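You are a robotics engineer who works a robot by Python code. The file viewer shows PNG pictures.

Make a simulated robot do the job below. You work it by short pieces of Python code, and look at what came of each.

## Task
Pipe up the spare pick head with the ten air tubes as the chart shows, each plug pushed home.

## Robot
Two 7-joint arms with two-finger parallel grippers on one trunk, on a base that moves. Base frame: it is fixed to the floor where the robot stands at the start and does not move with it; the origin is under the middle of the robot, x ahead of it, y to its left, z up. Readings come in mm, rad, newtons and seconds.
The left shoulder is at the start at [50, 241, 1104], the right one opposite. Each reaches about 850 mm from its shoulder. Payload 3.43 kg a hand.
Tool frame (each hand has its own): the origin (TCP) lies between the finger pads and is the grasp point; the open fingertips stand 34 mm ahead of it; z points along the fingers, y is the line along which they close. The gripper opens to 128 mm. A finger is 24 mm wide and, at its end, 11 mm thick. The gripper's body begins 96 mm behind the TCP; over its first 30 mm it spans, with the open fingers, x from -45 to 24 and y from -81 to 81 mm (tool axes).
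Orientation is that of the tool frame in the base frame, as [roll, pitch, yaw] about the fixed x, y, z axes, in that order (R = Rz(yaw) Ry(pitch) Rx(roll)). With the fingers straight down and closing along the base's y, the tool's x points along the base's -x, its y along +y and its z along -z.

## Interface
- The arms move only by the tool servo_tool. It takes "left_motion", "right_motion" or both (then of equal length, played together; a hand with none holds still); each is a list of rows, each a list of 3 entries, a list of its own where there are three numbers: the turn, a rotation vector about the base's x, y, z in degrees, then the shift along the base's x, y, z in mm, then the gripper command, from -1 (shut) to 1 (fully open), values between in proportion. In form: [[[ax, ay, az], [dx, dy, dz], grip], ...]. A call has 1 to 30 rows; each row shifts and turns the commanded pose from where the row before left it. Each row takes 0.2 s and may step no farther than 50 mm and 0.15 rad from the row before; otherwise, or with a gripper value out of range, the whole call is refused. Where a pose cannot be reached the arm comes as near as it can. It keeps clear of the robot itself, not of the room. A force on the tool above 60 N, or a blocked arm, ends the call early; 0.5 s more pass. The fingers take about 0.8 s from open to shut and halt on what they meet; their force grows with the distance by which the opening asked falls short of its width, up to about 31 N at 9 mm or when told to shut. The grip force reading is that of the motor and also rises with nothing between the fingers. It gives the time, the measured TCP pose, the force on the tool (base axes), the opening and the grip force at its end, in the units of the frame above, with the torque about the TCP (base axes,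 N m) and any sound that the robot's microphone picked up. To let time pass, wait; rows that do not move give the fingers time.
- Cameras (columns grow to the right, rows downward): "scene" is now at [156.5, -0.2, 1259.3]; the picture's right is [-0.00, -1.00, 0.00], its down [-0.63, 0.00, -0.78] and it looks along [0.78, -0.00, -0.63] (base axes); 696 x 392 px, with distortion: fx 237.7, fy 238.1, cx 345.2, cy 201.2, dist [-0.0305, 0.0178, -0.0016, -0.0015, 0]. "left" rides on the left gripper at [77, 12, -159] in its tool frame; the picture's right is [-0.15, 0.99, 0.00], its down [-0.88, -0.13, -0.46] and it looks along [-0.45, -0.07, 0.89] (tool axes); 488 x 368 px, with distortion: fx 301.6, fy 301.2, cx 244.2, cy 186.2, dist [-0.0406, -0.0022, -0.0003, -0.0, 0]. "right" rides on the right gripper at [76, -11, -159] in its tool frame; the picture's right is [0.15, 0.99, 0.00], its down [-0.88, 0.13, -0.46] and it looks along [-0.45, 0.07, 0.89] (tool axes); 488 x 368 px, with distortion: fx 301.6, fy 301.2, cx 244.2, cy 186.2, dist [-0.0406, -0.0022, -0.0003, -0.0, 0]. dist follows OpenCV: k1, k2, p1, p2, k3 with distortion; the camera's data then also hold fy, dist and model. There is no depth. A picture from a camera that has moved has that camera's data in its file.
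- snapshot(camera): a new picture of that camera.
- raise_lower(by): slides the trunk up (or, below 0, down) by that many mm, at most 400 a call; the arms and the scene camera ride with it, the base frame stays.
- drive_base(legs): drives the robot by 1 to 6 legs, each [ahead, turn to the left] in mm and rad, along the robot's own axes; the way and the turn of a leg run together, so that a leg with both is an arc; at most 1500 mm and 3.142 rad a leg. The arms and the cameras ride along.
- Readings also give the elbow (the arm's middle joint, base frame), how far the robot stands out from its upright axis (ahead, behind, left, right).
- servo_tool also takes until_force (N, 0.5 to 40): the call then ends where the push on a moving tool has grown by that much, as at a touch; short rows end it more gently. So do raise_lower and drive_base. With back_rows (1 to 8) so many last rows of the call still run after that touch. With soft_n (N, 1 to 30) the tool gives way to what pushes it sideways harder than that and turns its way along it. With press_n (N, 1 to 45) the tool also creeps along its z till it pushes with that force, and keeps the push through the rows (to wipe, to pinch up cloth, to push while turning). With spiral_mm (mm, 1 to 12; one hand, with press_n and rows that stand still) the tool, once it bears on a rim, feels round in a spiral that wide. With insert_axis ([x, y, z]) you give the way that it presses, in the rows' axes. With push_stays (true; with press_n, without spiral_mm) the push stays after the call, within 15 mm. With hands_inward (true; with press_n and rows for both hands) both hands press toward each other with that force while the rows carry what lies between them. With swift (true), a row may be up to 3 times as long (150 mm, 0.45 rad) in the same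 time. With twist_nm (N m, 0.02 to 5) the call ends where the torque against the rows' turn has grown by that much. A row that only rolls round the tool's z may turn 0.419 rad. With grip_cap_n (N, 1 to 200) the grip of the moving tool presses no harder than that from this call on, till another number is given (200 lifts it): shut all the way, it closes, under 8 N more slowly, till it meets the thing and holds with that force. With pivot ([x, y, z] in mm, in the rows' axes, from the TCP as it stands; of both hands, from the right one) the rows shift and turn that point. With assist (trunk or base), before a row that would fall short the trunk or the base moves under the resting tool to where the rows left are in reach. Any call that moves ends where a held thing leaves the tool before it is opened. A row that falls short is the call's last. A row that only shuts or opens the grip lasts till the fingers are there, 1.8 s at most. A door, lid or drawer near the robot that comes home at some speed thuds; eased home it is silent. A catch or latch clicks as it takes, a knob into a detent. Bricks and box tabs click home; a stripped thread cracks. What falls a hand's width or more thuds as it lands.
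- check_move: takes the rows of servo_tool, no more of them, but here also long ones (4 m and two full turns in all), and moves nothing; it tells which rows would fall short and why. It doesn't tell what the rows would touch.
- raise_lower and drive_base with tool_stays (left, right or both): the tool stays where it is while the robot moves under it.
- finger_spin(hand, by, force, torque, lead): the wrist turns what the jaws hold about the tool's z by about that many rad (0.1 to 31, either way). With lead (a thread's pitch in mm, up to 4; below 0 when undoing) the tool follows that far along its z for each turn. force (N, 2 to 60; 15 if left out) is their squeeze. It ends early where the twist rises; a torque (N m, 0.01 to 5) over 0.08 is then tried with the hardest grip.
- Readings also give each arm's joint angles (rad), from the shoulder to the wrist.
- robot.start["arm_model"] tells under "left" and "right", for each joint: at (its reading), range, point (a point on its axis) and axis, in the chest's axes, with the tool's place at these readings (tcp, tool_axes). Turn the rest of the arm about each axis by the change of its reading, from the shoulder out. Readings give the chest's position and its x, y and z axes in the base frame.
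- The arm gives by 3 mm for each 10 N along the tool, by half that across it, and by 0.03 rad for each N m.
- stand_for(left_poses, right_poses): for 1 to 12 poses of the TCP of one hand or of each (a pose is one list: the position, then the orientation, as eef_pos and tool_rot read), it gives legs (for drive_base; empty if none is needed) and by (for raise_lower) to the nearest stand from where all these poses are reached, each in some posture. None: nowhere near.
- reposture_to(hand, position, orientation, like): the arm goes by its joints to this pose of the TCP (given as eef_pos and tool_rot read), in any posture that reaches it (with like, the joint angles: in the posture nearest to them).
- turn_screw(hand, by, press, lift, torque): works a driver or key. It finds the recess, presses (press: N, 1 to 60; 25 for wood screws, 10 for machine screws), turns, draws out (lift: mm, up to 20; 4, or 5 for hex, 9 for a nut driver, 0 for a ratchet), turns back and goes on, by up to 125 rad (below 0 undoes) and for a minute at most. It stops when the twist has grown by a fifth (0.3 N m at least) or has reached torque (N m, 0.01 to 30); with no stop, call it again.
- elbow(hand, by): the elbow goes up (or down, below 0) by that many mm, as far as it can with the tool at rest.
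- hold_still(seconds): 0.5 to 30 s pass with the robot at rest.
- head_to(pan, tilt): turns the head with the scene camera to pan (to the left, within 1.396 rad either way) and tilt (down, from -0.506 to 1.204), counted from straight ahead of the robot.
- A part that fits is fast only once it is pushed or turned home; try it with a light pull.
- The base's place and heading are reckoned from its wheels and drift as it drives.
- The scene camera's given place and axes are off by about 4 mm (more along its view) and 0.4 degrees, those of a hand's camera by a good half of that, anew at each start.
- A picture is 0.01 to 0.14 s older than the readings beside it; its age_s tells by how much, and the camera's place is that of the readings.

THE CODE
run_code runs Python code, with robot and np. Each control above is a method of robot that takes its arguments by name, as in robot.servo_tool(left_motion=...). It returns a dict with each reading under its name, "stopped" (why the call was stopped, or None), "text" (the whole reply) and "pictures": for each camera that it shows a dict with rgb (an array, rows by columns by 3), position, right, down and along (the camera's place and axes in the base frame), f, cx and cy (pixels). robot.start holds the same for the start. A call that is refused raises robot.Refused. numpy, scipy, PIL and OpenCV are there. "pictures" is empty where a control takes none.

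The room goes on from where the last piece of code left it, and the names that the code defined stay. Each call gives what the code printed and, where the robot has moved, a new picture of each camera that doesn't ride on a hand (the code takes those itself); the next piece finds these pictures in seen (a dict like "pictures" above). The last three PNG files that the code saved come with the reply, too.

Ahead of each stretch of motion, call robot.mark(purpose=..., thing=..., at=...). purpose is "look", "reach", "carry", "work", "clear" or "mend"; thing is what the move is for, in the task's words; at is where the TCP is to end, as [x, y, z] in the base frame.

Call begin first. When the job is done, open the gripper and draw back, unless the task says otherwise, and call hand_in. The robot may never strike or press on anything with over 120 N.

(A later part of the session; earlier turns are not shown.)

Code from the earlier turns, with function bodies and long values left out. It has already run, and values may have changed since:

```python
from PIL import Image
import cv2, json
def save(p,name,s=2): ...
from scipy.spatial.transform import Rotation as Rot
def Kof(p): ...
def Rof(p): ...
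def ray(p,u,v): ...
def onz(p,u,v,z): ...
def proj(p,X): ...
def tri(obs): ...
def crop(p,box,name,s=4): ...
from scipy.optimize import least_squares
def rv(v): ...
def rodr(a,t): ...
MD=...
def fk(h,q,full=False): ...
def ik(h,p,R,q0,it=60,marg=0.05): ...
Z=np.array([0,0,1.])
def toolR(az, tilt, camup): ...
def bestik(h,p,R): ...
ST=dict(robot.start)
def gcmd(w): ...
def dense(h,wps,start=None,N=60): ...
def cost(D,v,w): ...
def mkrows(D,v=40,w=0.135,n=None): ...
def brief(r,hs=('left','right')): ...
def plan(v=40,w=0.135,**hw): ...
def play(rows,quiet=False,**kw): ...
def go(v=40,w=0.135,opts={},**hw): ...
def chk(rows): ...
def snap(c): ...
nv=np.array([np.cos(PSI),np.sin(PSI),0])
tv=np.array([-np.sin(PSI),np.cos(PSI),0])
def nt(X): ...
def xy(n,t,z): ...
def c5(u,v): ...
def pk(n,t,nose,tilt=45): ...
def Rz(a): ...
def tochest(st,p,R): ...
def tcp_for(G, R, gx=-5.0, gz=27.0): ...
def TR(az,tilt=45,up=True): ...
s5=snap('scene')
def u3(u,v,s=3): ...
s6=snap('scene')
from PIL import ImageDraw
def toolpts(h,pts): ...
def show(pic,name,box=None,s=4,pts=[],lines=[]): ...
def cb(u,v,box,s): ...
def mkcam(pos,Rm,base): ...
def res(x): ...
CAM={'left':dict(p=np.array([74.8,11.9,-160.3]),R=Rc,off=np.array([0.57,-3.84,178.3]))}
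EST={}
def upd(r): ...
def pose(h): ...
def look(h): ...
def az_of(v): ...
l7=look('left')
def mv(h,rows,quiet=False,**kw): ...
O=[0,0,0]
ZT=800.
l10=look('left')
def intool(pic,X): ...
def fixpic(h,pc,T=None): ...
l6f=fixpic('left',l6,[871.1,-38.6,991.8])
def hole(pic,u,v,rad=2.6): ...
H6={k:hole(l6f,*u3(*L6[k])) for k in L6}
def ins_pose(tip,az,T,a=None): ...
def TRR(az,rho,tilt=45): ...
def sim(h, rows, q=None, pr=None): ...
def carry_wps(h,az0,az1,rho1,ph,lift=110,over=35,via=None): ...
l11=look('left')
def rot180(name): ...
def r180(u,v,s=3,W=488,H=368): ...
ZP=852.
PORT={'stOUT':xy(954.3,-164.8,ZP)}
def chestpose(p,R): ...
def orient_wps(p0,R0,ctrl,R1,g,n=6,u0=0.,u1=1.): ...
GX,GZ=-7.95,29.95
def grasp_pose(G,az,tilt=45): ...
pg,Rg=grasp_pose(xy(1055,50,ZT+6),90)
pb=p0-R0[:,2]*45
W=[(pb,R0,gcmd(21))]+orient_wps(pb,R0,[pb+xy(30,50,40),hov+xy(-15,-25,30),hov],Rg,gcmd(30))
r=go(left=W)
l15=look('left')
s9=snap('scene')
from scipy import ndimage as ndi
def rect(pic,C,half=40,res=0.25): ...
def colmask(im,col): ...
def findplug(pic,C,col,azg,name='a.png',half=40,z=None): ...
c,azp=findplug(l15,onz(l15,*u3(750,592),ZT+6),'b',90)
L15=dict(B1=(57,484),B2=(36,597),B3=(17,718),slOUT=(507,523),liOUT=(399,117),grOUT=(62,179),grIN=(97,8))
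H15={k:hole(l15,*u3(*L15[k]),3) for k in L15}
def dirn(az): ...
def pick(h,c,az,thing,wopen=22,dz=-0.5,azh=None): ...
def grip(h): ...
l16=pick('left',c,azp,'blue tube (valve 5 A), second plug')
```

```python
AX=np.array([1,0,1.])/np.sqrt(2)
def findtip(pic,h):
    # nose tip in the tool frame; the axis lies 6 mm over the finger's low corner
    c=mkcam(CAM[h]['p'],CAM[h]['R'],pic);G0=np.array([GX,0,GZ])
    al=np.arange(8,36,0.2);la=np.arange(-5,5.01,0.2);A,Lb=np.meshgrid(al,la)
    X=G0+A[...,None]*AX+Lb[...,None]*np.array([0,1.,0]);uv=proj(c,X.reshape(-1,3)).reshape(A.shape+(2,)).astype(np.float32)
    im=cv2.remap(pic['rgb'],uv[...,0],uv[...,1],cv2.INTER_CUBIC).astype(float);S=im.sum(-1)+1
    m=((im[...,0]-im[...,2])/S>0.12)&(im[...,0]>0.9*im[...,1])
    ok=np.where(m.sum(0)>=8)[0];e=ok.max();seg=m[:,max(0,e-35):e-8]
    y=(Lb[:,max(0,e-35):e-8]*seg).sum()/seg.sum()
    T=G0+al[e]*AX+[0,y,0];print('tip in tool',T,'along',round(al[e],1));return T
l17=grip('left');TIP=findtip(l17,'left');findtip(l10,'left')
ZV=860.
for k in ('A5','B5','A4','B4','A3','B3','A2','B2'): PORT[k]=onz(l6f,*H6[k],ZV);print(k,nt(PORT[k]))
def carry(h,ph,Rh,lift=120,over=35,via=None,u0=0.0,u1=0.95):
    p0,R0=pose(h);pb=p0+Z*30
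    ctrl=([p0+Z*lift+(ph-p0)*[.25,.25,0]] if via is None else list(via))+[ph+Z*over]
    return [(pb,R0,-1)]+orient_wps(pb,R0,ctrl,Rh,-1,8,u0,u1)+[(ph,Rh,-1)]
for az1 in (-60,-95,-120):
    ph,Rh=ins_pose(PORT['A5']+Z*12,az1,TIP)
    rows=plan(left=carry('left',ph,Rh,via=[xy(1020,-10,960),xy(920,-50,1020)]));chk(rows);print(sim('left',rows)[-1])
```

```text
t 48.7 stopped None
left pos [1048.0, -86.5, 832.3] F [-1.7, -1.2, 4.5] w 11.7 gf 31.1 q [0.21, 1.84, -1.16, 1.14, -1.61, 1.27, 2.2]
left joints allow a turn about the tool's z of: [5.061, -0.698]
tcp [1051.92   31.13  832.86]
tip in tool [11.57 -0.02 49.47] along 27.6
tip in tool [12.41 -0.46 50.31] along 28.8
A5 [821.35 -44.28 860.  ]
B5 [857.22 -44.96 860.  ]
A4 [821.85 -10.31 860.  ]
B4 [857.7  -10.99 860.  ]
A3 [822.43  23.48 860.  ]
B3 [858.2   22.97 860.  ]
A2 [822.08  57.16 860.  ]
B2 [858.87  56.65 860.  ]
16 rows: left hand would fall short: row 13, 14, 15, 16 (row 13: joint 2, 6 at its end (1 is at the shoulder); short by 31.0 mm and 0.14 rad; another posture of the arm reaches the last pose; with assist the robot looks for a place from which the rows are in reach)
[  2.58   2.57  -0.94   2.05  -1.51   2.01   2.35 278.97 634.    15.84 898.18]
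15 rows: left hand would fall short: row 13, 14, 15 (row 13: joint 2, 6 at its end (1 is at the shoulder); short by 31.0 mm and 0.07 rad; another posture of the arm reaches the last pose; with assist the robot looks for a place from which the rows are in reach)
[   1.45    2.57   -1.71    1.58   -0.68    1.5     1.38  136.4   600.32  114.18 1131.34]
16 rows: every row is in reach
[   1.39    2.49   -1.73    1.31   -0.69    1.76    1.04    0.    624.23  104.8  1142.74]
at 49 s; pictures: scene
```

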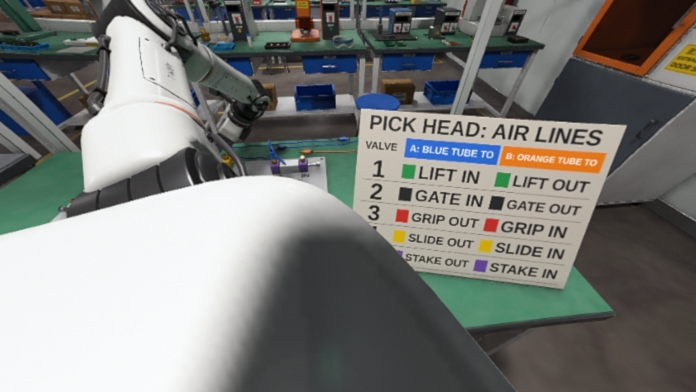

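```python
TIP=TIP+0.8*AX
AZ=-125
ph,Rh=ins_pose(PORT['A5']+Z*12,AZ,TIP)
rows=plan(left=carry('left',ph,Rh,via=[xy(1020,-10,960),xy(920,-40,1020)]));t=chk(rows)['text'];print(sim('left',rows)[-1])
assert 'every row' in t
robot.mark(purpose='carry',thing='blue tube plug to valve 5 A',at=[float(x) for x in ph])
r=play(rows)
def insview(h,port,full='a.png',zoom='b.png'):
    pc=look(h);tipw=pc['tool'][0]+pc['tool'][1]@TIP;print('dis',pc['dis'],'tip',nt(tipw),'port',nt(port))
    if full: show(pc,full,None,2.5,pts=[port,tipw]);rot180(full)
    show(pc,zoom,(205,90,285,200) if h=='left' else (205,90,285,200),8,pts=[port,tipw]);rot180(zoom);return pc
l18=insview('left',PORT['A5'])
s10=snap('scene');show(s10,'c.png',(150,60,380,200),6)
```

```text
16 rows: every row is in reach
[   1.37    2.44   -1.73    1.27   -0.69    1.8     0.97    0.    638.97   98.13 1146.52]
t 52.3 stopped None
left pos [829.1, -115.1, 913.1] F [-0.1, -1.2, 0.3] w 11.6 gf 30.7 q [1.29, 2.42, -1.78, 1.27, -0.61, 1.76, 0.91]
left joints allow a turn about the tool's z of: [4.014, -2.967]
dis [ 0.53 -2.12  0.79] tip [821.6  -44.88 869.7 ] port [821.35 -44.28 860.  ]
at 52 s; pictures: scene, a.png, b.png, c.png
```

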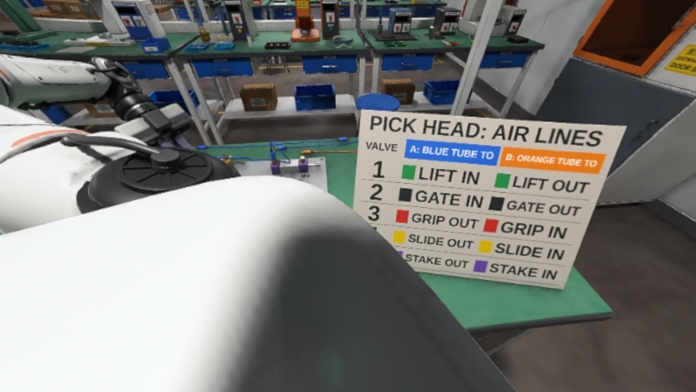

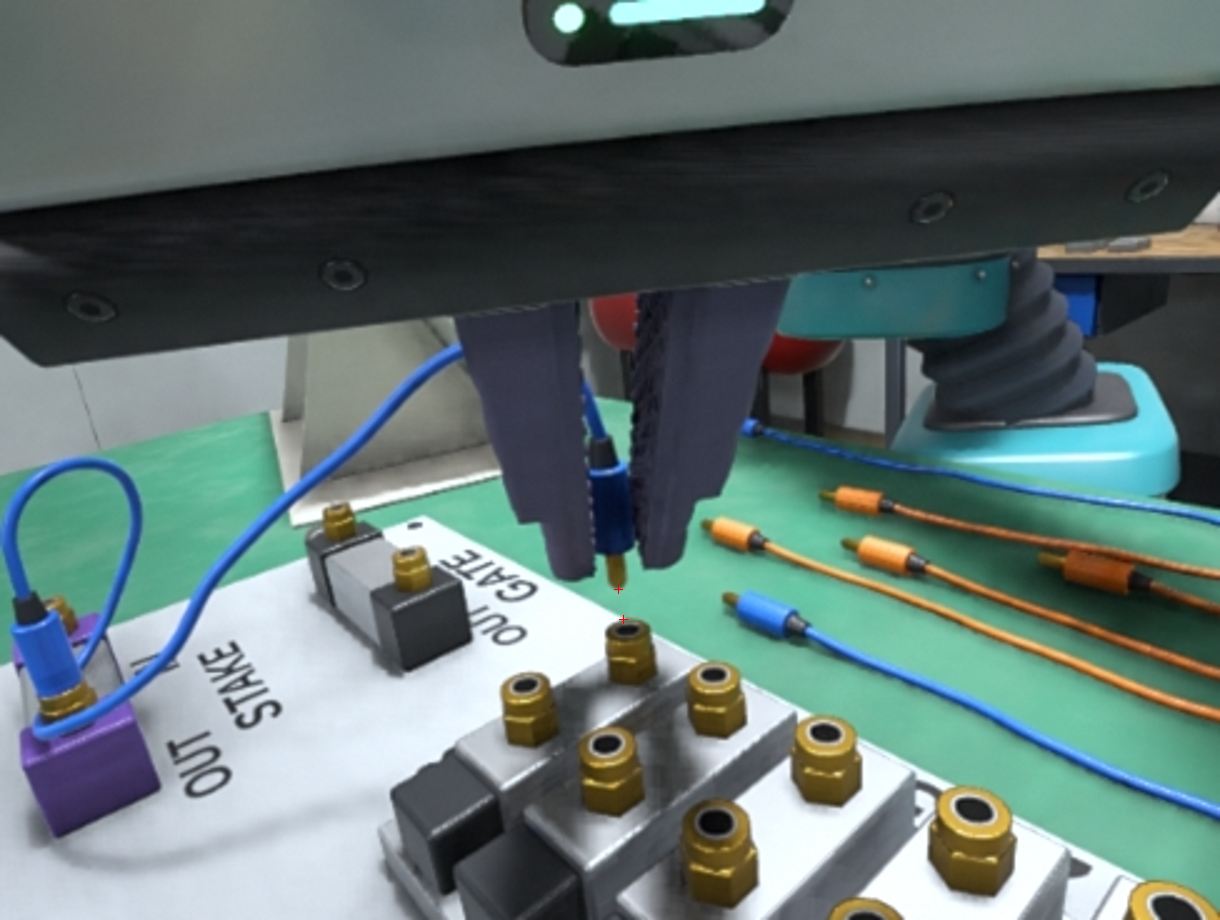

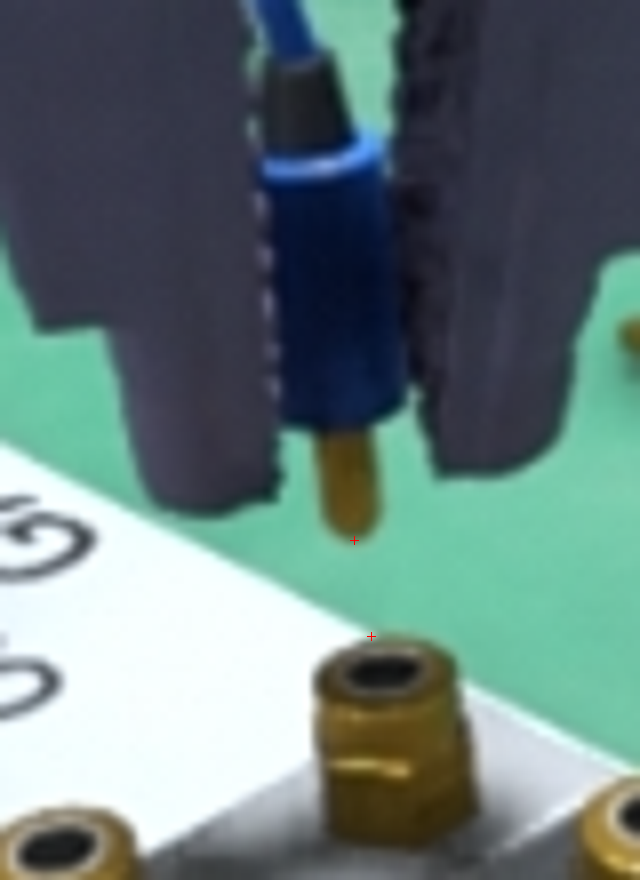

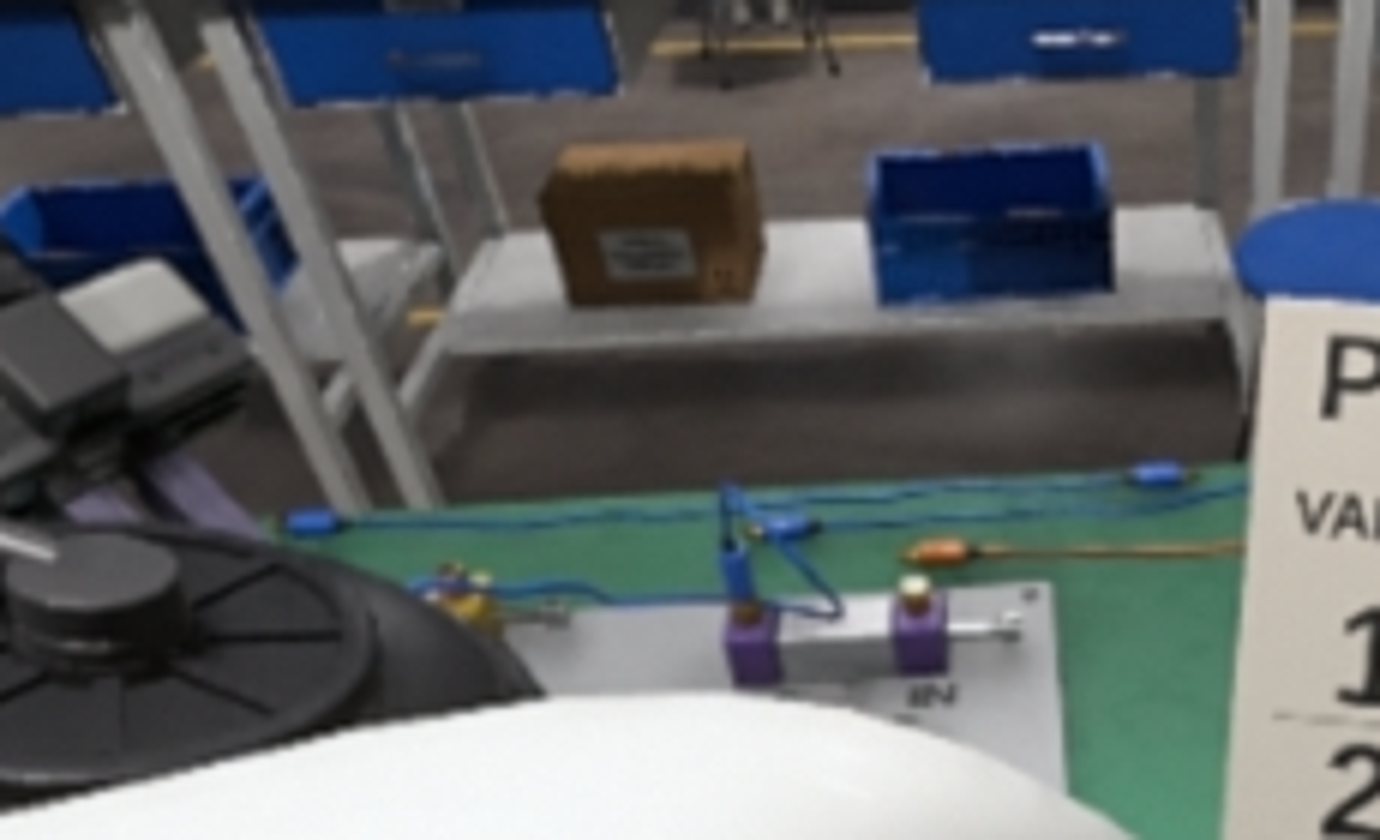

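```python
def hole2(pic,u,v,rad=3.):
    # centre of the dark hole near (u,v)
    g=pic['rgb'].astype(np.float32);s=4;r=int(rad*2.2)+2;u0,v0=int(round(u))-r,int(round(v))-r
    pad=cv2.copyMakeBorder(g,30,30,30,30,cv2.BORDER_REPLICATE)[v0+30:v0+30+2*r+1,u0+30:u0+30+2*r+1]
    b=cv2.resize(pad[...,0]*.6+pad[...,1]*.4,None,fx=s,fy=s,interpolation=cv2.INTER_CUBIC)
    yy,xx=np.mgrid[:b.shape[0],:b.shape[1]];U=(xx+.5)/s-.5+u0;V=(yy+.5)/s-.5+v0;d=np.hypot(U-u,V-v)
    bs=ndi.gaussian_filter(b,2);near=d<max(1.8,rad*.7);i=np.unravel_index(np.argmin(np.where(near,bs,1e9)),b.shape);lo=bs[i]
    hi=np.percentile(b[d<rad*1.6],80)
    for fr in (0.45,0.35,0.25,0.15):
        lab,_=ndi.label(b<lo+fr*(hi-lo));m=lab==lab[i]
        if d[m].max()<rad*1.7+1: break
    return float(U[m].mean()),float(V[m].mean())
OBS=[]  # (picture, {port:(u,v)})
OBS.append((l6f,{k:hole2(l6f,*H6[k],2.6) for k in H6}))
OBS.append((l15,{k:hole2(l15,*H15[k],3.2) for k in H15}))
OBS.append((l11,{k:hole2(l11,*r180(*a),4) for k,a in dict(stOUT=(764,791),gaOUT=(1243,719),gaIN=(1093,603)).items()}))
L18=dict(A5=(628,629),A4=(713,675),A3=(825,732),A2=(973,805),B5=(525,685),B4=(606,744),B3=(715,820),gaOUT=(410,555))
OBS.append((l18,{k:hole2(l18,*r180(*L18[k],2.5),4.5 if k!='gaOUT' else 3) for k in L18}))
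CYL=dict(gr=(838,255,1),li=(958,252,1),sl=(993,21,-1),st=(954.5,-206,-1),ga=(834,-205,-1))
def model(x):
    n0,t0,yaw,pv,g,zv,zc,sp=x[:8];c,s=np.cos(yaw),np.sin(yaw);e1=c*nv+s*tv;e2=-s*nv+c*tv;D={}
    for i in range(5):
        for j,rw in enumerate('AB'): D[rw+str(i+1)]=xy(n0,t0,zv)+e1*g*(j-.5)+e2*pv*(2-i)
    for i,k in enumerate(CYL):
        C=xy(x[8+2*i],x[9+2*i],zc);sg=CYL[k][2];D[k+'IN']=C+e2*sg*sp/2;D[k+'OUT']=C-e2*sg*sp/2
    return D
X0=np.r_[840,23,0,34,36,859,853,81,np.array([v[:2] for v in CYL.values()]).ravel()]
def adj(pic,dp,he):
    p,R=pic['tool'];h=pic.get('hand','left');p=p+dp[:3];R=rv(dp[3:6])@R;C=CAM[h]
    d=mkcam(p+R@(C['p']+he[:3]),R@rv(he[3:])@C['R'],pic);d['tool']=(p,R);return d
def BA(verbose=True):
    N=len(OBS)
    def res(x):
        D=model(x);he=x[18:24];out=[(x[:18]-X0)/np.r_[50,50,.1,5,5,10,10,5,[50]*10],he/np.r_[1,.4,1,.003,.003,.003]]
        # the fingertips tie the camera down
        c=mkcam(CAM['left']['p']+he[:3],rv(he[3:])@CAM['left']['R'],l7);c0=mkcam(CAM['left']['p'],CAM['left']['R'],l7)
        out.append((proj(c,[0,0,34.])[0]-proj(c0,[0,0,34.])[0])/[.4,1.])
        for i,(pc,ob) in enumerate(OBS):
            dp=x[24+6*i:30+6*i];out.append(dp/np.r_[.8,.8,.8,.003,.003,.003])
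            out.append((proj(adj(pc,dp,he),[D[k] for k in ob])-np.array(list(ob.values()))).ravel()/.35)
        return np.concatenate(out)
    so=least_squares(res,np.r_[X0,np.zeros(6+6*N)],x_scale=np.r_[[1,1,.003],np.ones(15),np.tile([1,1,1,.003,.003,.003],N+1)],loss='soft_l1',f_scale=2.)
    x=so.x;D=model(x)
    if verbose:
        print('grid',x[:8],'he',x[18:21],np.degrees(x[21:24]))
        for i,(pc,ob) in enumerate(OBS):
            dp=x[24+6*i:30+6*i];e=proj(adj(pc,dp,x[18:24]),[D[k] for k in ob])-np.array(list(ob.values()));print(i,dp[:3],np.degrees(dp[3:]),'max px %.2f'%np.abs(e).max())
    return x,D
xb,D=BA()
for k in D: print(k,nt(D[k]),end=';')
pa=adj(l18,xb[-6:],xb[18:24]);print('\nport - tip',nt(D['A5']-(pa['tool'][0]+pa['tool'][1]@TIP)))
```

```text
grid [839.94  23.78  -0.02  34.06  36.25 857.42 853.86  81.83] he [-0.01 -0.21 -0.18] [-0.04 -0.24 -0.04]
0 [0.09 0.26 0.1 ] [-0.12  0.01 -0.16] max px 1.47
1 [ 0.06 -0.4  -0.66] [-0.34 -0.06  0.09] max px 1.37
2 [-0.01  0.24  0.27] [-0.05  0.01  0.08] max px 0.45
3 [-0.14 -0.1   0.25] [-0.05  0.03  0.03] max px 0.21
A1 [823.17  92.25 857.42];B1 [859.42  91.53 857.42];A2 [822.5   58.19 857.42];B2 [858.74  57.47 857.42];A3 [821.82  24.14 857.42];B3 [858.06  23.41 857.42];A4 [821.14  -9.92 857.42];B4 [857.39 -10.64 857.42];A5 [820.46 -43.98 857.42];B5 [856.71 -44.7  857.42];grIN [843.16 289.57 853.86];grOUT [841.53 207.76 853.86];liIN [962.32 286.98 853.86];liOUT [960.69 205.17 853.86];slIN [991.5  -20.44 853.86];slOUT [993.13  61.37 853.86];stIN [ 952.67 -244.95  853.86];stOUT [ 954.3  -163.14  853.86];gaIN [ 832.14 -243.08  853.86];gaOUT [ 833.77 -161.27  853.86];
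port - tip [ -1.01   1.06 -12.55]
at 52 s; pictures: none, as the robot has not moved
```

```python
def insert(h,delta,thing,force=20):
    # delta: hole minus nose tip
    p0,R0=pose(h);dz=delta[2]+2.5
    robot.mark(purpose='carry',thing=thing,at=[float(x) for x in p0+[delta[0],delta[1],dz]])
    r=mv(h,[(O,[delta[0],delta[1],dz*.55],-1),(O,[0,0,dz*.45],-1)],quiet=True);print('F',r[h+'_contact_force'],r['stopped'])
    robot.mark(purpose='work',thing='push home: '+thing,at=[float(x) for x in p0+delta-Z*12])
    r=mv(h,[(O,O,-1)]*2,press_n=force,spiral_mm=4,insert_axis=[0,0,-1])
    pc=look(h);tipw=pc['tool'][0]+pc['tool'][1]@TIP;print('tip',nt(tipw),'tilt',np.degrees(Rot.from_matrix(pc['tool'][1]@R0.T).as_rotvec()))
    return r,pc
def pull(h,thing):
    p0,R0=pose(h);robot.mark(purpose='work',thing='light pull: '+thing,at=[float(x) for x in p0+Z*3])
    r=mv(h,[(O,[0,0,1.7],-1)]*3,until_force=9,quiet=True);pc=look(h)
    print('pull F',r[h+'_contact_force'],'rose',round(pc['tool'][0][2]-p0[2],1),r['stopped'],[x for x in r['text'].split('\n') if 'heard' in x]);return r,pc
def seat(h,delta,thing,name='a.png'):
    r,pc=insert(h,delta,thing)
    if 'snap' in r['text']: r,pc=pull(h,thing)
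    show(pc,name,(205,90,285,200),7);rot180(name);return pc
l19=seat('left',D['A5']-(pa['tool'][0]+pa['tool'][1]@TIP),'blue plug in valve 5 A')
```

```text
F [0.8, -0.3, -0.3] None
t 57.6 stopped stopped in row 2 (left hand): it sank and bears again, or is held from two sides; the commanded pose is now the measured one
left pos [828.9, -112.9, 883.5] F [-1.8, -0.1, 3.0] w 11.6 gf 30.5 q [1.38, 2.37, -1.9, 1.17, -0.59, 1.79, 0.84]
left joints allow a turn about the tool's z of: [4.014, -2.967] | the left tool went since the first touch: [1.1, 1.8, -10.5] | heard: snap | stopped in row 2 (left hand): it sank and bears again, or is held from two sides; the commanded pose is now the measured one
tip [819.19 -45.16 842.65] tilt [-3.55  2.44  0.17]
pull F [-1.2, 0.4, -0.4] rose 0.8 stopped in row 3 (left hand): the force on the tool changed by as much as was asked; the commanded pose now lies on the row's line, as far along as the tool got []
at 59 s; pictures: scene, a.png
```

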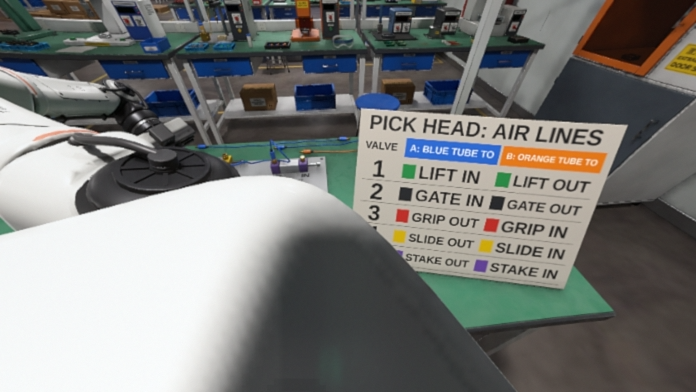

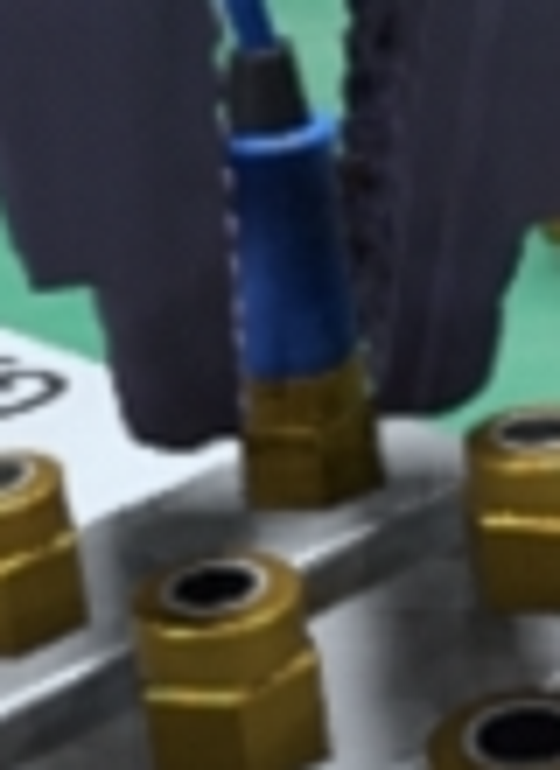

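```python
ct=tri([(s5,*u3(1128,238,2)),(s6,*u3(722,218,2))])[0]
cb0=xy(632,-335,800);e=onz(s6,*u3(1128,576,2),800)-onz(s6,*u3(840,546,2),800);e/=np.linalg.norm(e);print(nt(e),nt(onz(s6,*u3(1128,576,2),800)))
CH=np.array([cb0+(ct-cb0)*a+e*b for a in np.linspace(0,1,15) for b in np.linspace(0,400,21)])
def clear(h,S):
    Rb=np.array(ST['chest axes']).T;c=np.array(ST['chest position']);out=[]
    for q in S[:,:7]:
        p,R,pts,_=fk(h,q,True);P=np.array([pts[1],pts[3],pts[5],p-R[:,2]*100])@Rb.T+c
        L=np.vstack([np.linspace(P[i],P[i+1],15) for i in range(3)])
        out.append(np.linalg.norm(L[:,None]-CH[None],axis=2).min())
    return round(min(out))
cF3,aF3=findplug(l6f,onz(l6f,*u3(359,126),806),'o',90);cF2,aF2=findplug(l6f,onz(l6f,*u3(285,284),806),'b',90,'b.png')
def away(h,hov,Rg,via,back=45,w=21,wend=30,n=7,u0=0.,u1=1.):
    p0,R0=pose(h);pb=p0-R0[:,2]*back
    return [(pb,R0,gcmd(w))]+orient_wps(pb,R0,list(via)+[hov],Rg,gcmd(wend),n,u0,u1)
for azh in (75,85):
    pg,Rg=grasp_pose(cF3-3*dirn(aF3),azh);hov=pg+Z*75
    W=away('left',hov,Rg,[xy(900,-20,1000),xy(1010,-190,1000)])
    rows=plan(left=W+[(pg,Rg)]);chk(rows);S=sim('left',rows);print(S[-4],S[-1],clear('left',S))
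```

```text
[-0.23 -0.97  0.  ] [ 523.97 -746.75  800.  ]
plug [1051.56 -257.48  806.  ] az 92.4 (collar 87.5) size 34.6 x 15.4
plug [1087.48 -171.19  806.  ] az 98.1 (collar 92.6) size 32.3 x 17.4
17 rows: every row is in reach
[  -0.84    2.4    -0.3     1.07   -0.94    1.37    2.13    0.    776.79 -276.7  1238.8 ] [  -1.15    2.39   -0.16    0.94   -0.92    1.29    2.23   25.44  788.28 -308.32 1176.19] 105
17 rows: left hand would fall short: row 16, 17 (row 16: joint 1 at its end (1 is at the shoulder); short by 36.0 mm and 0.0 rad; another posture of the arm reaches the last pose; with assist the robot looks for a place from which the rows are in reach)
[  -0.99    2.38   -0.25    0.83   -0.82    1.52    2.12    0.    785.79 -289.2  1208.55] [  -1.15    2.36   -0.06    0.69   -0.84    1.47    2.21  122.68  792.02 -301.36 1173.64] 116
at 59 s; pictures: scene, a.png, b.png
```

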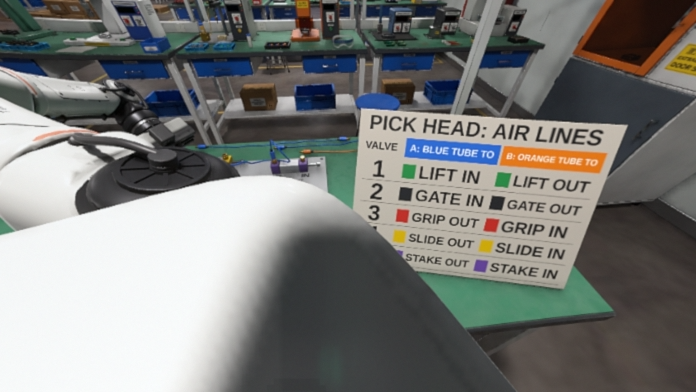

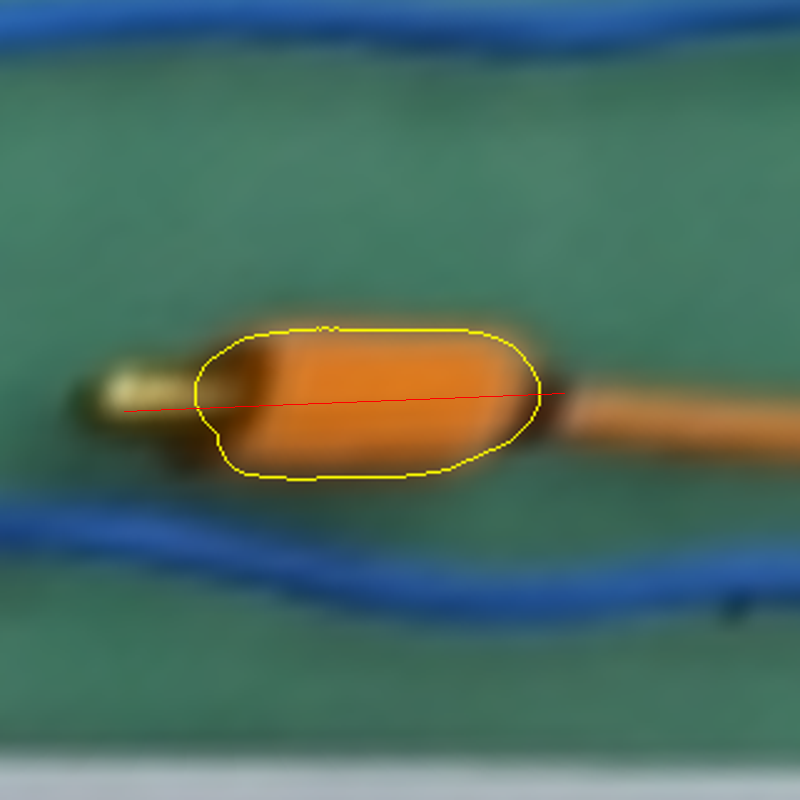

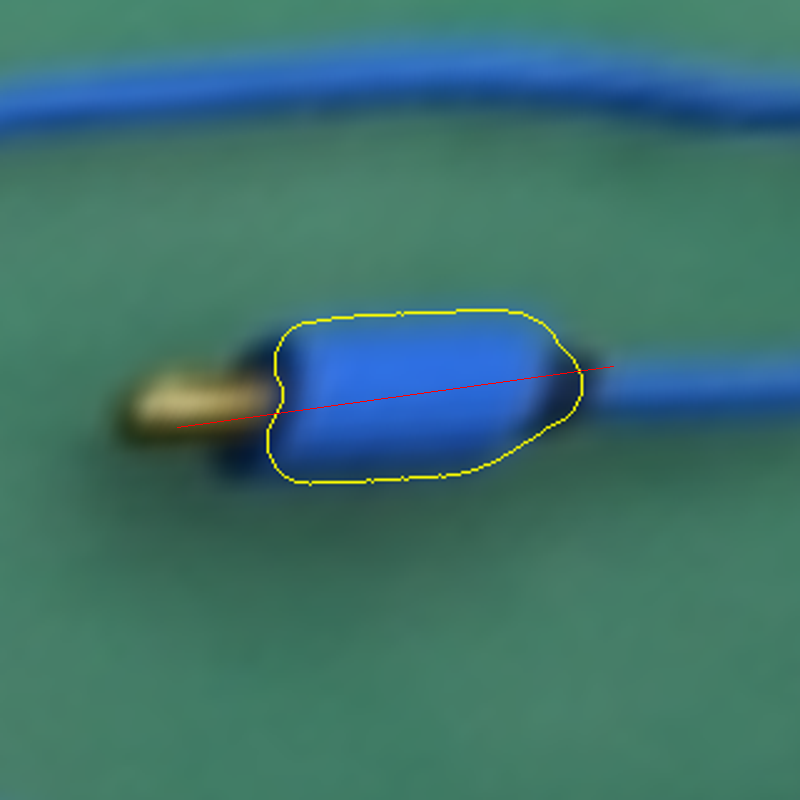

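```python
def marg(h,S):
    m=MD[h]['rg'];return round(float(np.min(np.minimum(S[:,:7]-m[:,0],m[:,1]-S[:,:7])[3:])),2)
pg,Rg=grasp_pose(cF3-3*dirn(88),78);hov=pg+Z*75
for via in ([xy(900,-20,1000),xy(1010,-190,1000)],[xy(930,-60,985),xy(1040,-200,975)],[xy(960,-20,985),xy(1070,-150,960)],[xy(880,-120,1000),xy(980,-280,1000)]):
    for u0,u1 in ((0,1),(0,.6),(.3,1),(.5,1)):
        rows=plan(left=away('left',hov,Rg,via,u0=u0,u1=u1)+[(pg,Rg)]);S=sim('left',rows);print(u0,u1,len(S),S[-1],round(S[:,7].max()),marg('left',S),clear('left',S))
```

```text
0 1 17 [  -1.15    2.38   -0.12    0.87   -0.9     1.34    2.23   53.1   789.67 -305.8  1175.25] 53 0.0 108
0 0.6 21 [  -1.15    2.39   -0.14    0.87   -0.88    1.33    2.22   54.16  788.46 -308.01 1176.04] 54 0.0 107
0.3 1 20 [  -1.15    2.4    -0.16    0.87   -0.86    1.33    2.22   54.84  787.75 -309.29 1176.51] 55 0.0 107
0.5 1 22 [  -1.15    2.4    -0.16    0.87   -0.85    1.33    2.21   55.19  787.4  -309.91 1176.73] 55 0.0 106
0 1 17 [  -1.15    2.35   -0.06    0.87   -0.96    1.37    2.24   50.93  793.06 -299.31 1172.95] 51 0.0 110
0 0.6 21 [  -1.15    2.37   -0.1     0.87   -0.93    1.35    2.24   51.93  791.27 -302.8  1174.18] 52 0.0 109
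0.3 1 20 [  -1.15    2.33   -0.      0.87   -1.03    1.39    2.26   50.17  796.1  -293.11 1170.79] 50 0.0 113
0.5 1 21 [  -1.15    2.34   -0.04    0.87   -0.99    1.37    2.25   50.49  794.24 -296.95 1172.13] 50 0.0 111
0 1 17 [  -1.15    2.34   -0.03    0.87   -1.      1.38    2.25   50.34  794.81 -295.79 1171.72] 50 0.0 111
0 0.6 21 [  -1.15    2.34   -0.04    0.87   -0.99    1.38    2.25   50.44  794.4  -296.64 1172.01] 50 0.0 111
0.3 1 20 [  -1.15   -0.4    -2.57    0.03    0.29    2.01    3.   1972.7   298.73   18.35 1003.73] 1982 0.0 204
0.5 1 22 [  -1.15   -0.4    -1.66    0.03    1.77    1.97    3.   1585.69  294.2     6.68  991.44] 2140 0.0 224
0 1 18 [  -1.15    2.41   -0.17    0.87   -0.84    1.32    2.21   55.83  786.79 -310.99 1177.13] 56 0.0 106
0 0.6 21 [  -1.15    2.37   -0.1     0.87   -0.93    1.35    2.23   51.98  791.19 -302.94 1174.23] 52 0.0 109
0.3 1 21 [  -1.15    2.38   -0.11    0.87   -0.91    1.35    2.23   52.52  790.42 -304.4  1174.75] 53 0.0 108
0.5 1 22 [  -1.15    2.33   -0.02    0.87   -1.01    1.38    2.26   50.26  795.23 -294.93 1171.42] 50 0.0 112
at 59 s; pictures: none, as the robot has not moved
```

```python
via=[xy(930,-60,995),xy(1030,-200,990)]
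for azh in (80,77,75):
    pg,Rg=grasp_pose(cF3-3*dirn(88),azh);hov=pg+Z*75
    W=away('left',hov,Rg,via);t=chk(plan(left=W+[(pg-Z*2,Rg)]))['text']
    if 'every row' in t: break
AZH=azh;print(AZH)
def release(h,thing,w=21):
    p0,R0=pose(h);robot.mark(purpose='clear',thing=thing,at=[float(x) for x in p0-R0[:,2]*45])
    e=EST.get(h);r=mv(h,[(O,O,gcmd(w))],quiet=True)
    if e is not None: EST[h]=e
    return r
release('left','blue plug in valve 5 A')
robot.mark(purpose='reach',thing='orange tube (valve 4 B), first plug',at=[float(x) for x in pg])
r=go(left=W)
l20=look('left');print(l20['dis'],nt(l20['tool'][0]),nt(r['left_elbow']))
show(l20,'a.png',None,2.5)
c,azp=findplug(l20,cF3,'o',90,'b.png')
```

```text
17 rows: left hand would fall short: row 16, 17 (row 16: joint 1 at its end (1 is at the shoulder); short by 11.0 mm and 0.0 rad; another posture of the arm reaches the last pose; with assist the robot looks for a place from which the rows are in reach)
17 rows: left hand would fall short: row 17 (row 17: joint 1 at its end (1 is at the shoulder); short by 13.0 mm and 0.0 rad; another posture of the arm reaches the last pose; with assist the robot looks for a place from which the rows are in reach)
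17 rows: left hand would fall short: row 17 (row 17: joint 1 at its end (1 is at the shoulder); short by 5.0 mm and 0.0 rad; another posture of the arm reaches the last pose; with assist the robot looks for a place from which the rows are in reach)
75
t 63.3 stopped None
left pos [1011.0, -389.5, 908.1] F [0.0, 0.5, -0.5] w 29.4 gf 0.0 q [-0.96, 2.36, -0.16, 1.0, -1.05, 1.43, 2.2]
left joints allow a turn about the tool's z of: [5.236, -0.873]
[ 1.37 -1.23  0.05] [1048.95 -274.6   908.13] [ 785.03 -282.83 1214.3 ]
plug [1050.1  -246.13  806.  ] az 89.9 (collar 88.5) size 27.0 x 13.0
at 63 s; pictures: scene, a.png, b.png
```

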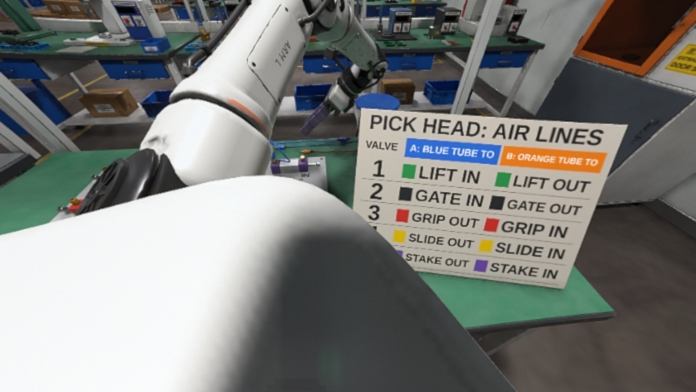

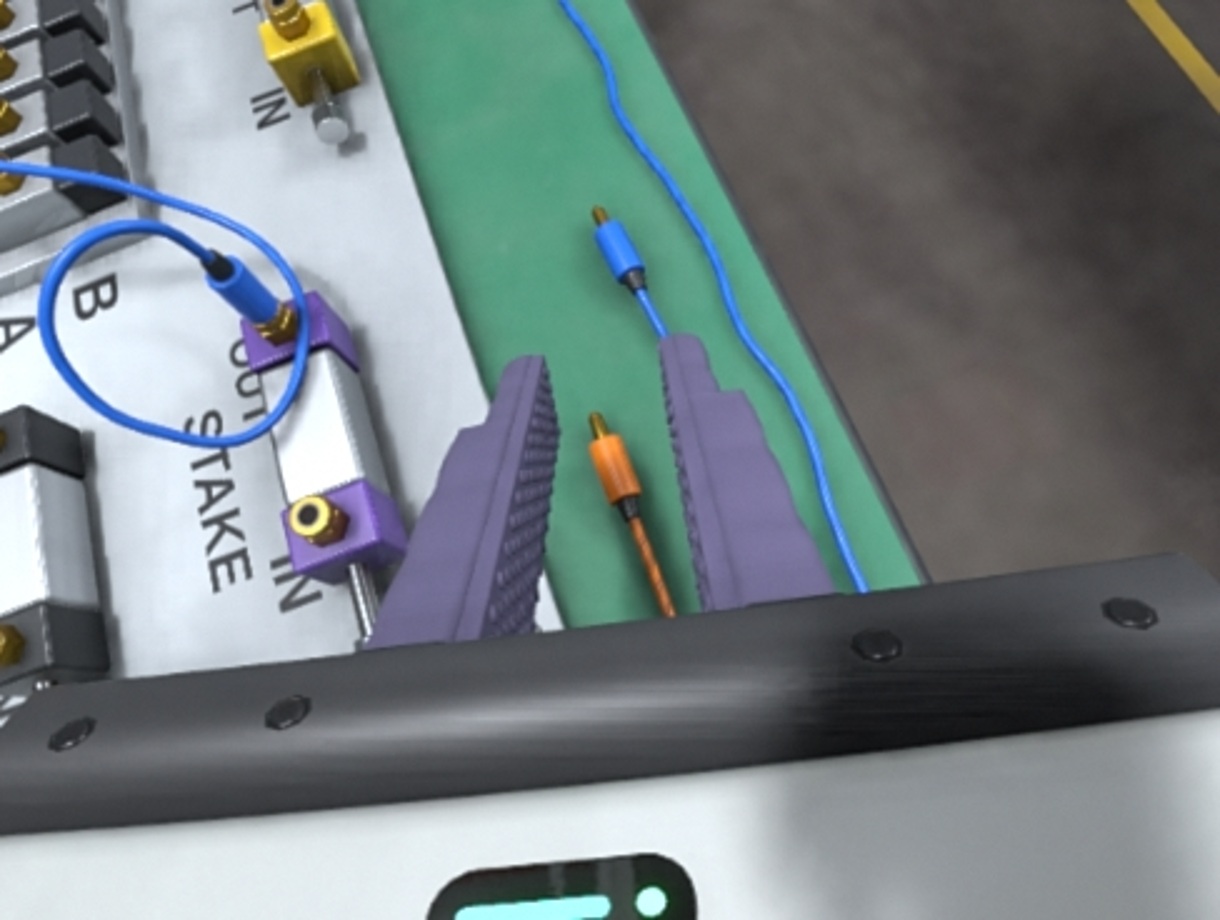

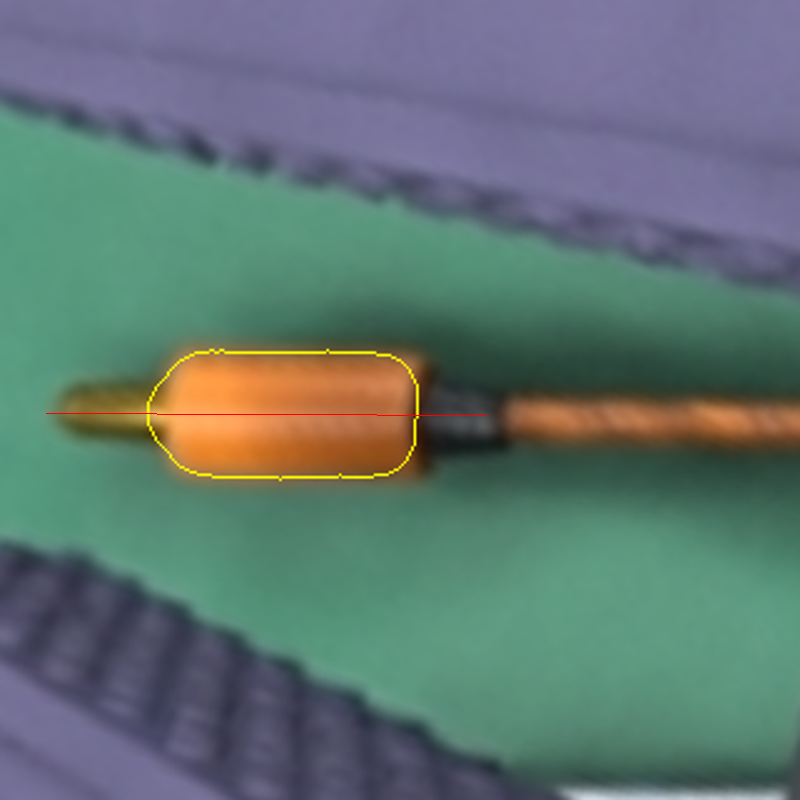

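```python
cF2b,aF2b=findplug(l20,onz(l20,*u3(618,248,2.5),806),'b',90,'b.png')
print(nt(tri([(l20,*u3(598,208,2.5)),(l6f,*u3(286,331))])[0]),nt(tri([(l20,*u3(596,414,2.5)),(l6f,*u3(358,173))])[0]))
print('stIN',nt(onz(l20,*hole2(l20,*u3(309,516,2.5)),853.9)),nt(D['stIN']))
c=c-1.2*dirn(azp)
for azh in (82,78,75,72):
    pg,Rg=grasp_pose(c-3*dirn(azp)-Z*1.5,azh);chk(plan(v=25,left=[(pg+Z*35,Rg),(pg,Rg)]))
```

```text
plug [1085.32 -158.27  806.  ] az 92.0 (collar 90.3) size 26.9 x 14.4
[1083.62 -139.73  809.46] [1050.28 -226.23  809.62]
stIN [ 953.22 -239.83  853.9 ] [ 952.67 -244.95  853.86]
5 rows: left hand would fall short: row 4, 5 (row 4: joint 1 at its end (1 is at the shoulder); short by 19.0 mm and 0.0 rad; another posture of the arm reaches the last pose; with assist the robot looks for a place from which the rows are in reach)
5 rows: left hand would fall short: row 5 (row 5: joint 1 at its end (1 is at the shoulder); short by 7.0 mm and 0.0 rad; another posture of the arm reaches the last pose; with assist the robot looks for a place from which the rows are in reach)
5 rows: every row is in reach
5 rows: every row is in reach
at 63 s; pictures: scene, b.png
```

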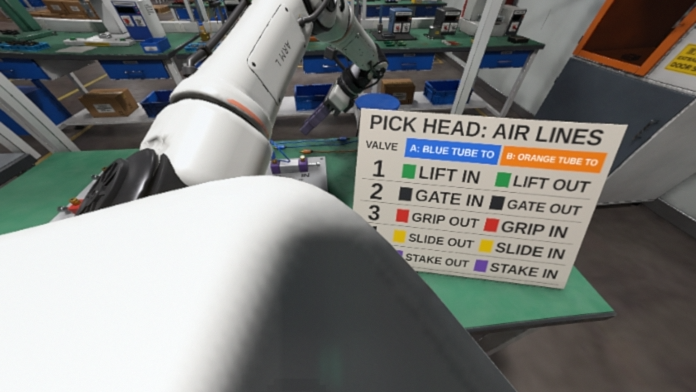

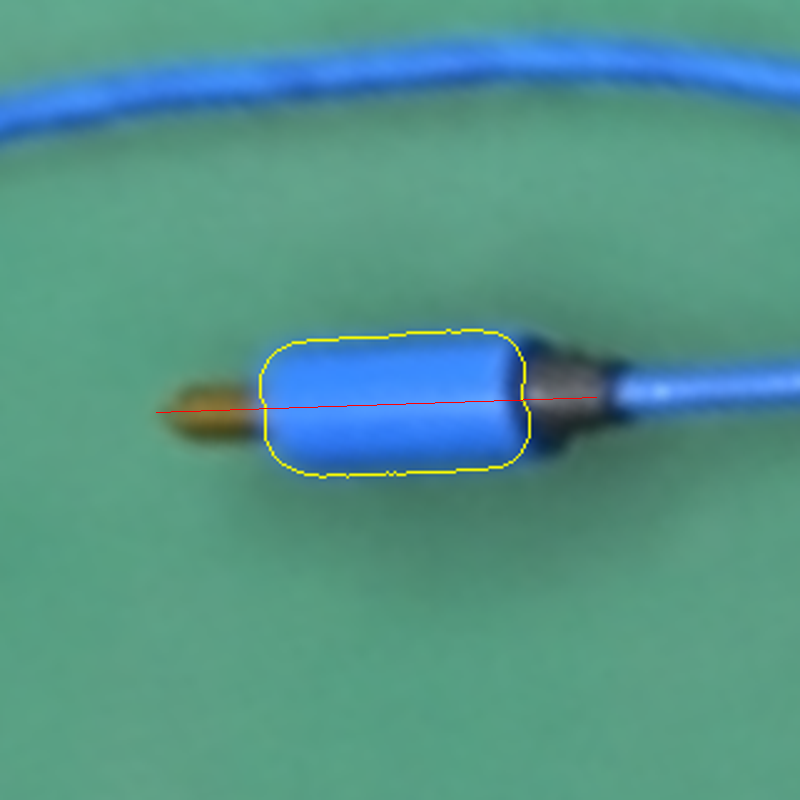

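```python
l21=pick('left',c,azp,'orange tube (valve 4 B), first plug',wopen=25,azh=75)
show(l21,'a.png',(200,110,300,220),7)
```

```text
t 64.7 stopped None
left pos [1008.1, -380.0, 832.6] F [-0.7, -0.8, 1.9] w 25.4 gf 0.1 q [-1.14, 2.34, -0.1, 1.0, -1.04, 1.3, 2.27]
left joints allow a turn about the tool's z of: [5.236, -0.698]
tcp [1046.11 -265.07  832.9 ] aim [1046.07 -265.35  832.3 ]
at 65 s; pictures: scene, a.png
```

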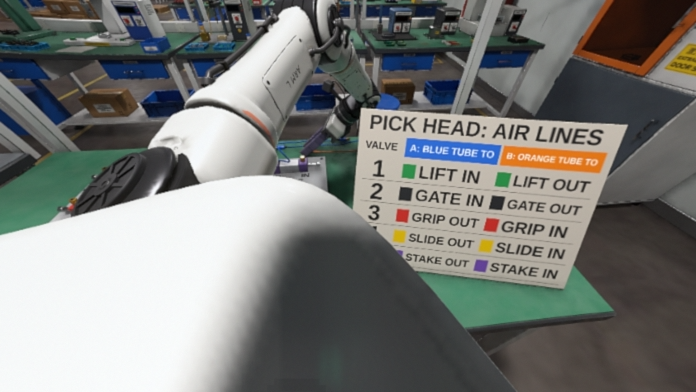

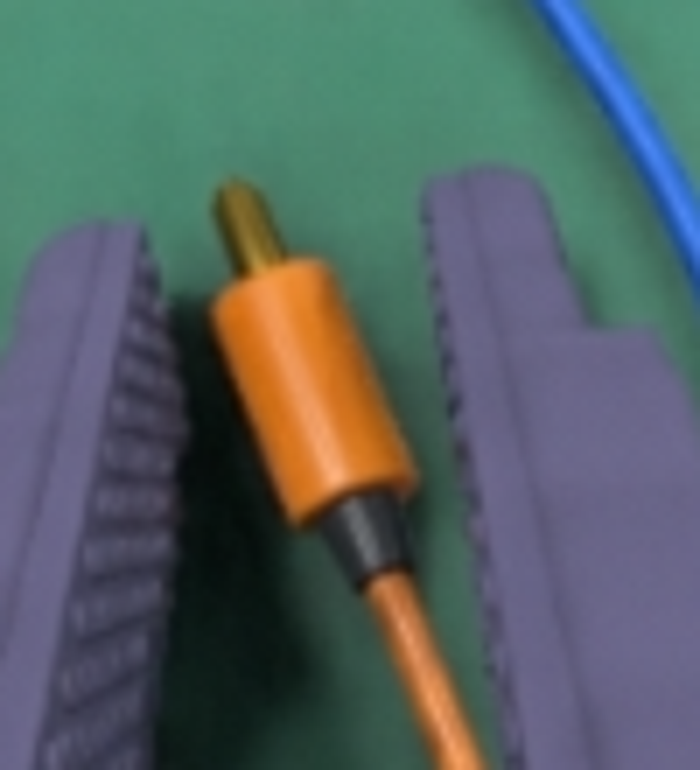

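```python
l22=grip('left');TIP=findtip(l22,'left')+0.8*AX
show(l22,'a.png',(200,110,300,220),6)
OBS.append((l20,{'stIN':hole2(l20,*u3(309,516,2.5))}))
xb,D=BA()
for az1 in (-45,-60,-75):
    ph,Rh=ins_pose(D['slIN']+Z*14,az1,TIP)
    rows=plan(left=carry('left',ph,Rh,via=[xy(1045,-190,920),xy(1020,-60,955)]));chk(rows);S=sim('left',rows);print(S[-1],marg('left',S),clear('left',S))
```

```text
t 65.5 stopped None
left pos [1008.0, -380.3, 833.0] F [-0.6, 0.4, 0.6] w 11.6 gf 30.7 q [-1.14, 2.34, -0.1, 1.0, -1.04, 1.3, 2.27]
left joints allow a turn about the tool's z of: [5.236, -0.698]
tcp [1045.99 -265.32  833.26]
tip in tool [11.14  0.05 49.04] along 27.0
grid [840.52  24.18  -0.02  33.91  36.1  858.25 854.91  81.05] he [ 0.13 -0.22 -0.18] [-0.01 -0.29 -0.07]
0 [ 0.42 -0.04 -0.12] [-0.04 -0.03 -0.15] max px 1.51
1 [-0.03  0.25 -0.56] [-0.27 -0.07  0.07] max px 1.65
2 [0.07 0.46 0.23] [-0.02  0.02  0.06] max px 0.42
3 [ 0.04 -0.17  0.48] [-0.04  0.02  0.06] max px 0.23
4 [-0.51 -0.51 -0.05] [-0.02  0.02  0.05] max px 0.10
17 rows: every row is in reach
[   1.23    2.57   -1.81    1.61   -0.44    0.72    1.89   86.96  604.45  103.27 1182.46] 0.0 119
16 rows: every row is in reach
[   1.35    2.55   -1.77    1.33   -0.49    1.06    1.7     0.    605.75  109.53 1152.84] 0.0 119
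15 rows: every row is in reach
[   1.35    2.37   -1.81    1.01   -0.42    1.37    1.44    0.    658.28   89.06 1143.14] 0.19 119
at 66 s; pictures: scene, a.png
```

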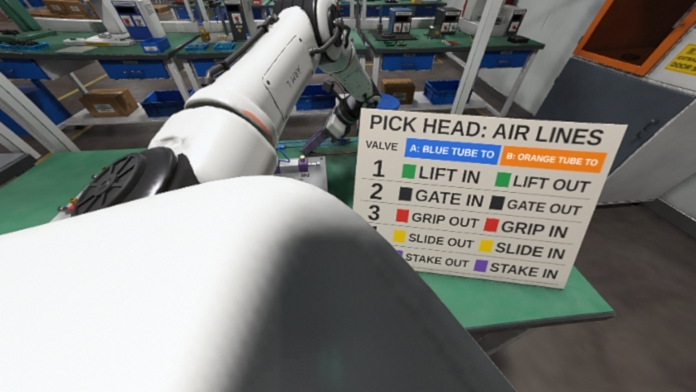

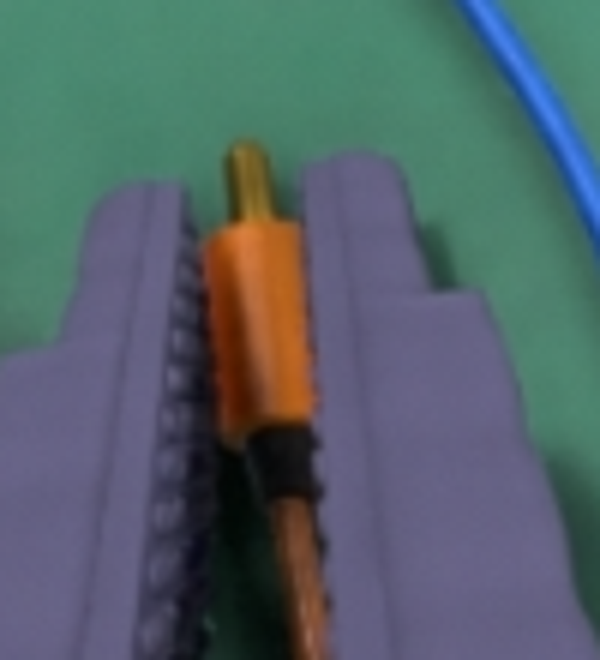

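```python
ph,Rh=ins_pose(D['slIN']+Z*14,-75,TIP)
rows=plan(left=carry('left',ph,Rh,via=[xy(1045,-190,920),xy(1020,-60,955)]))
robot.mark(purpose='carry',thing='orange tube plug to SLIDE IN',at=[float(x) for x in ph])
r=play(rows)
l23=insview('left',D['slIN'])
```

```text
t 69.0 stopped None
left pos [979.0, -104.6, 910.8] F [-0.2, 0.0, -0.8] w 11.5 gf 30.8 q [1.35, 2.37, -1.81, 1.01, -0.41, 1.36, 1.44]
left joints allow a turn about the tool's z of: [4.712, -2.094]
dis [ 1.4  -1.04  0.11] tip [992.24 -20.82 867.48] port [991.63 -19.35 854.91]
at 69 s; pictures: scene, a.png, b.png
```

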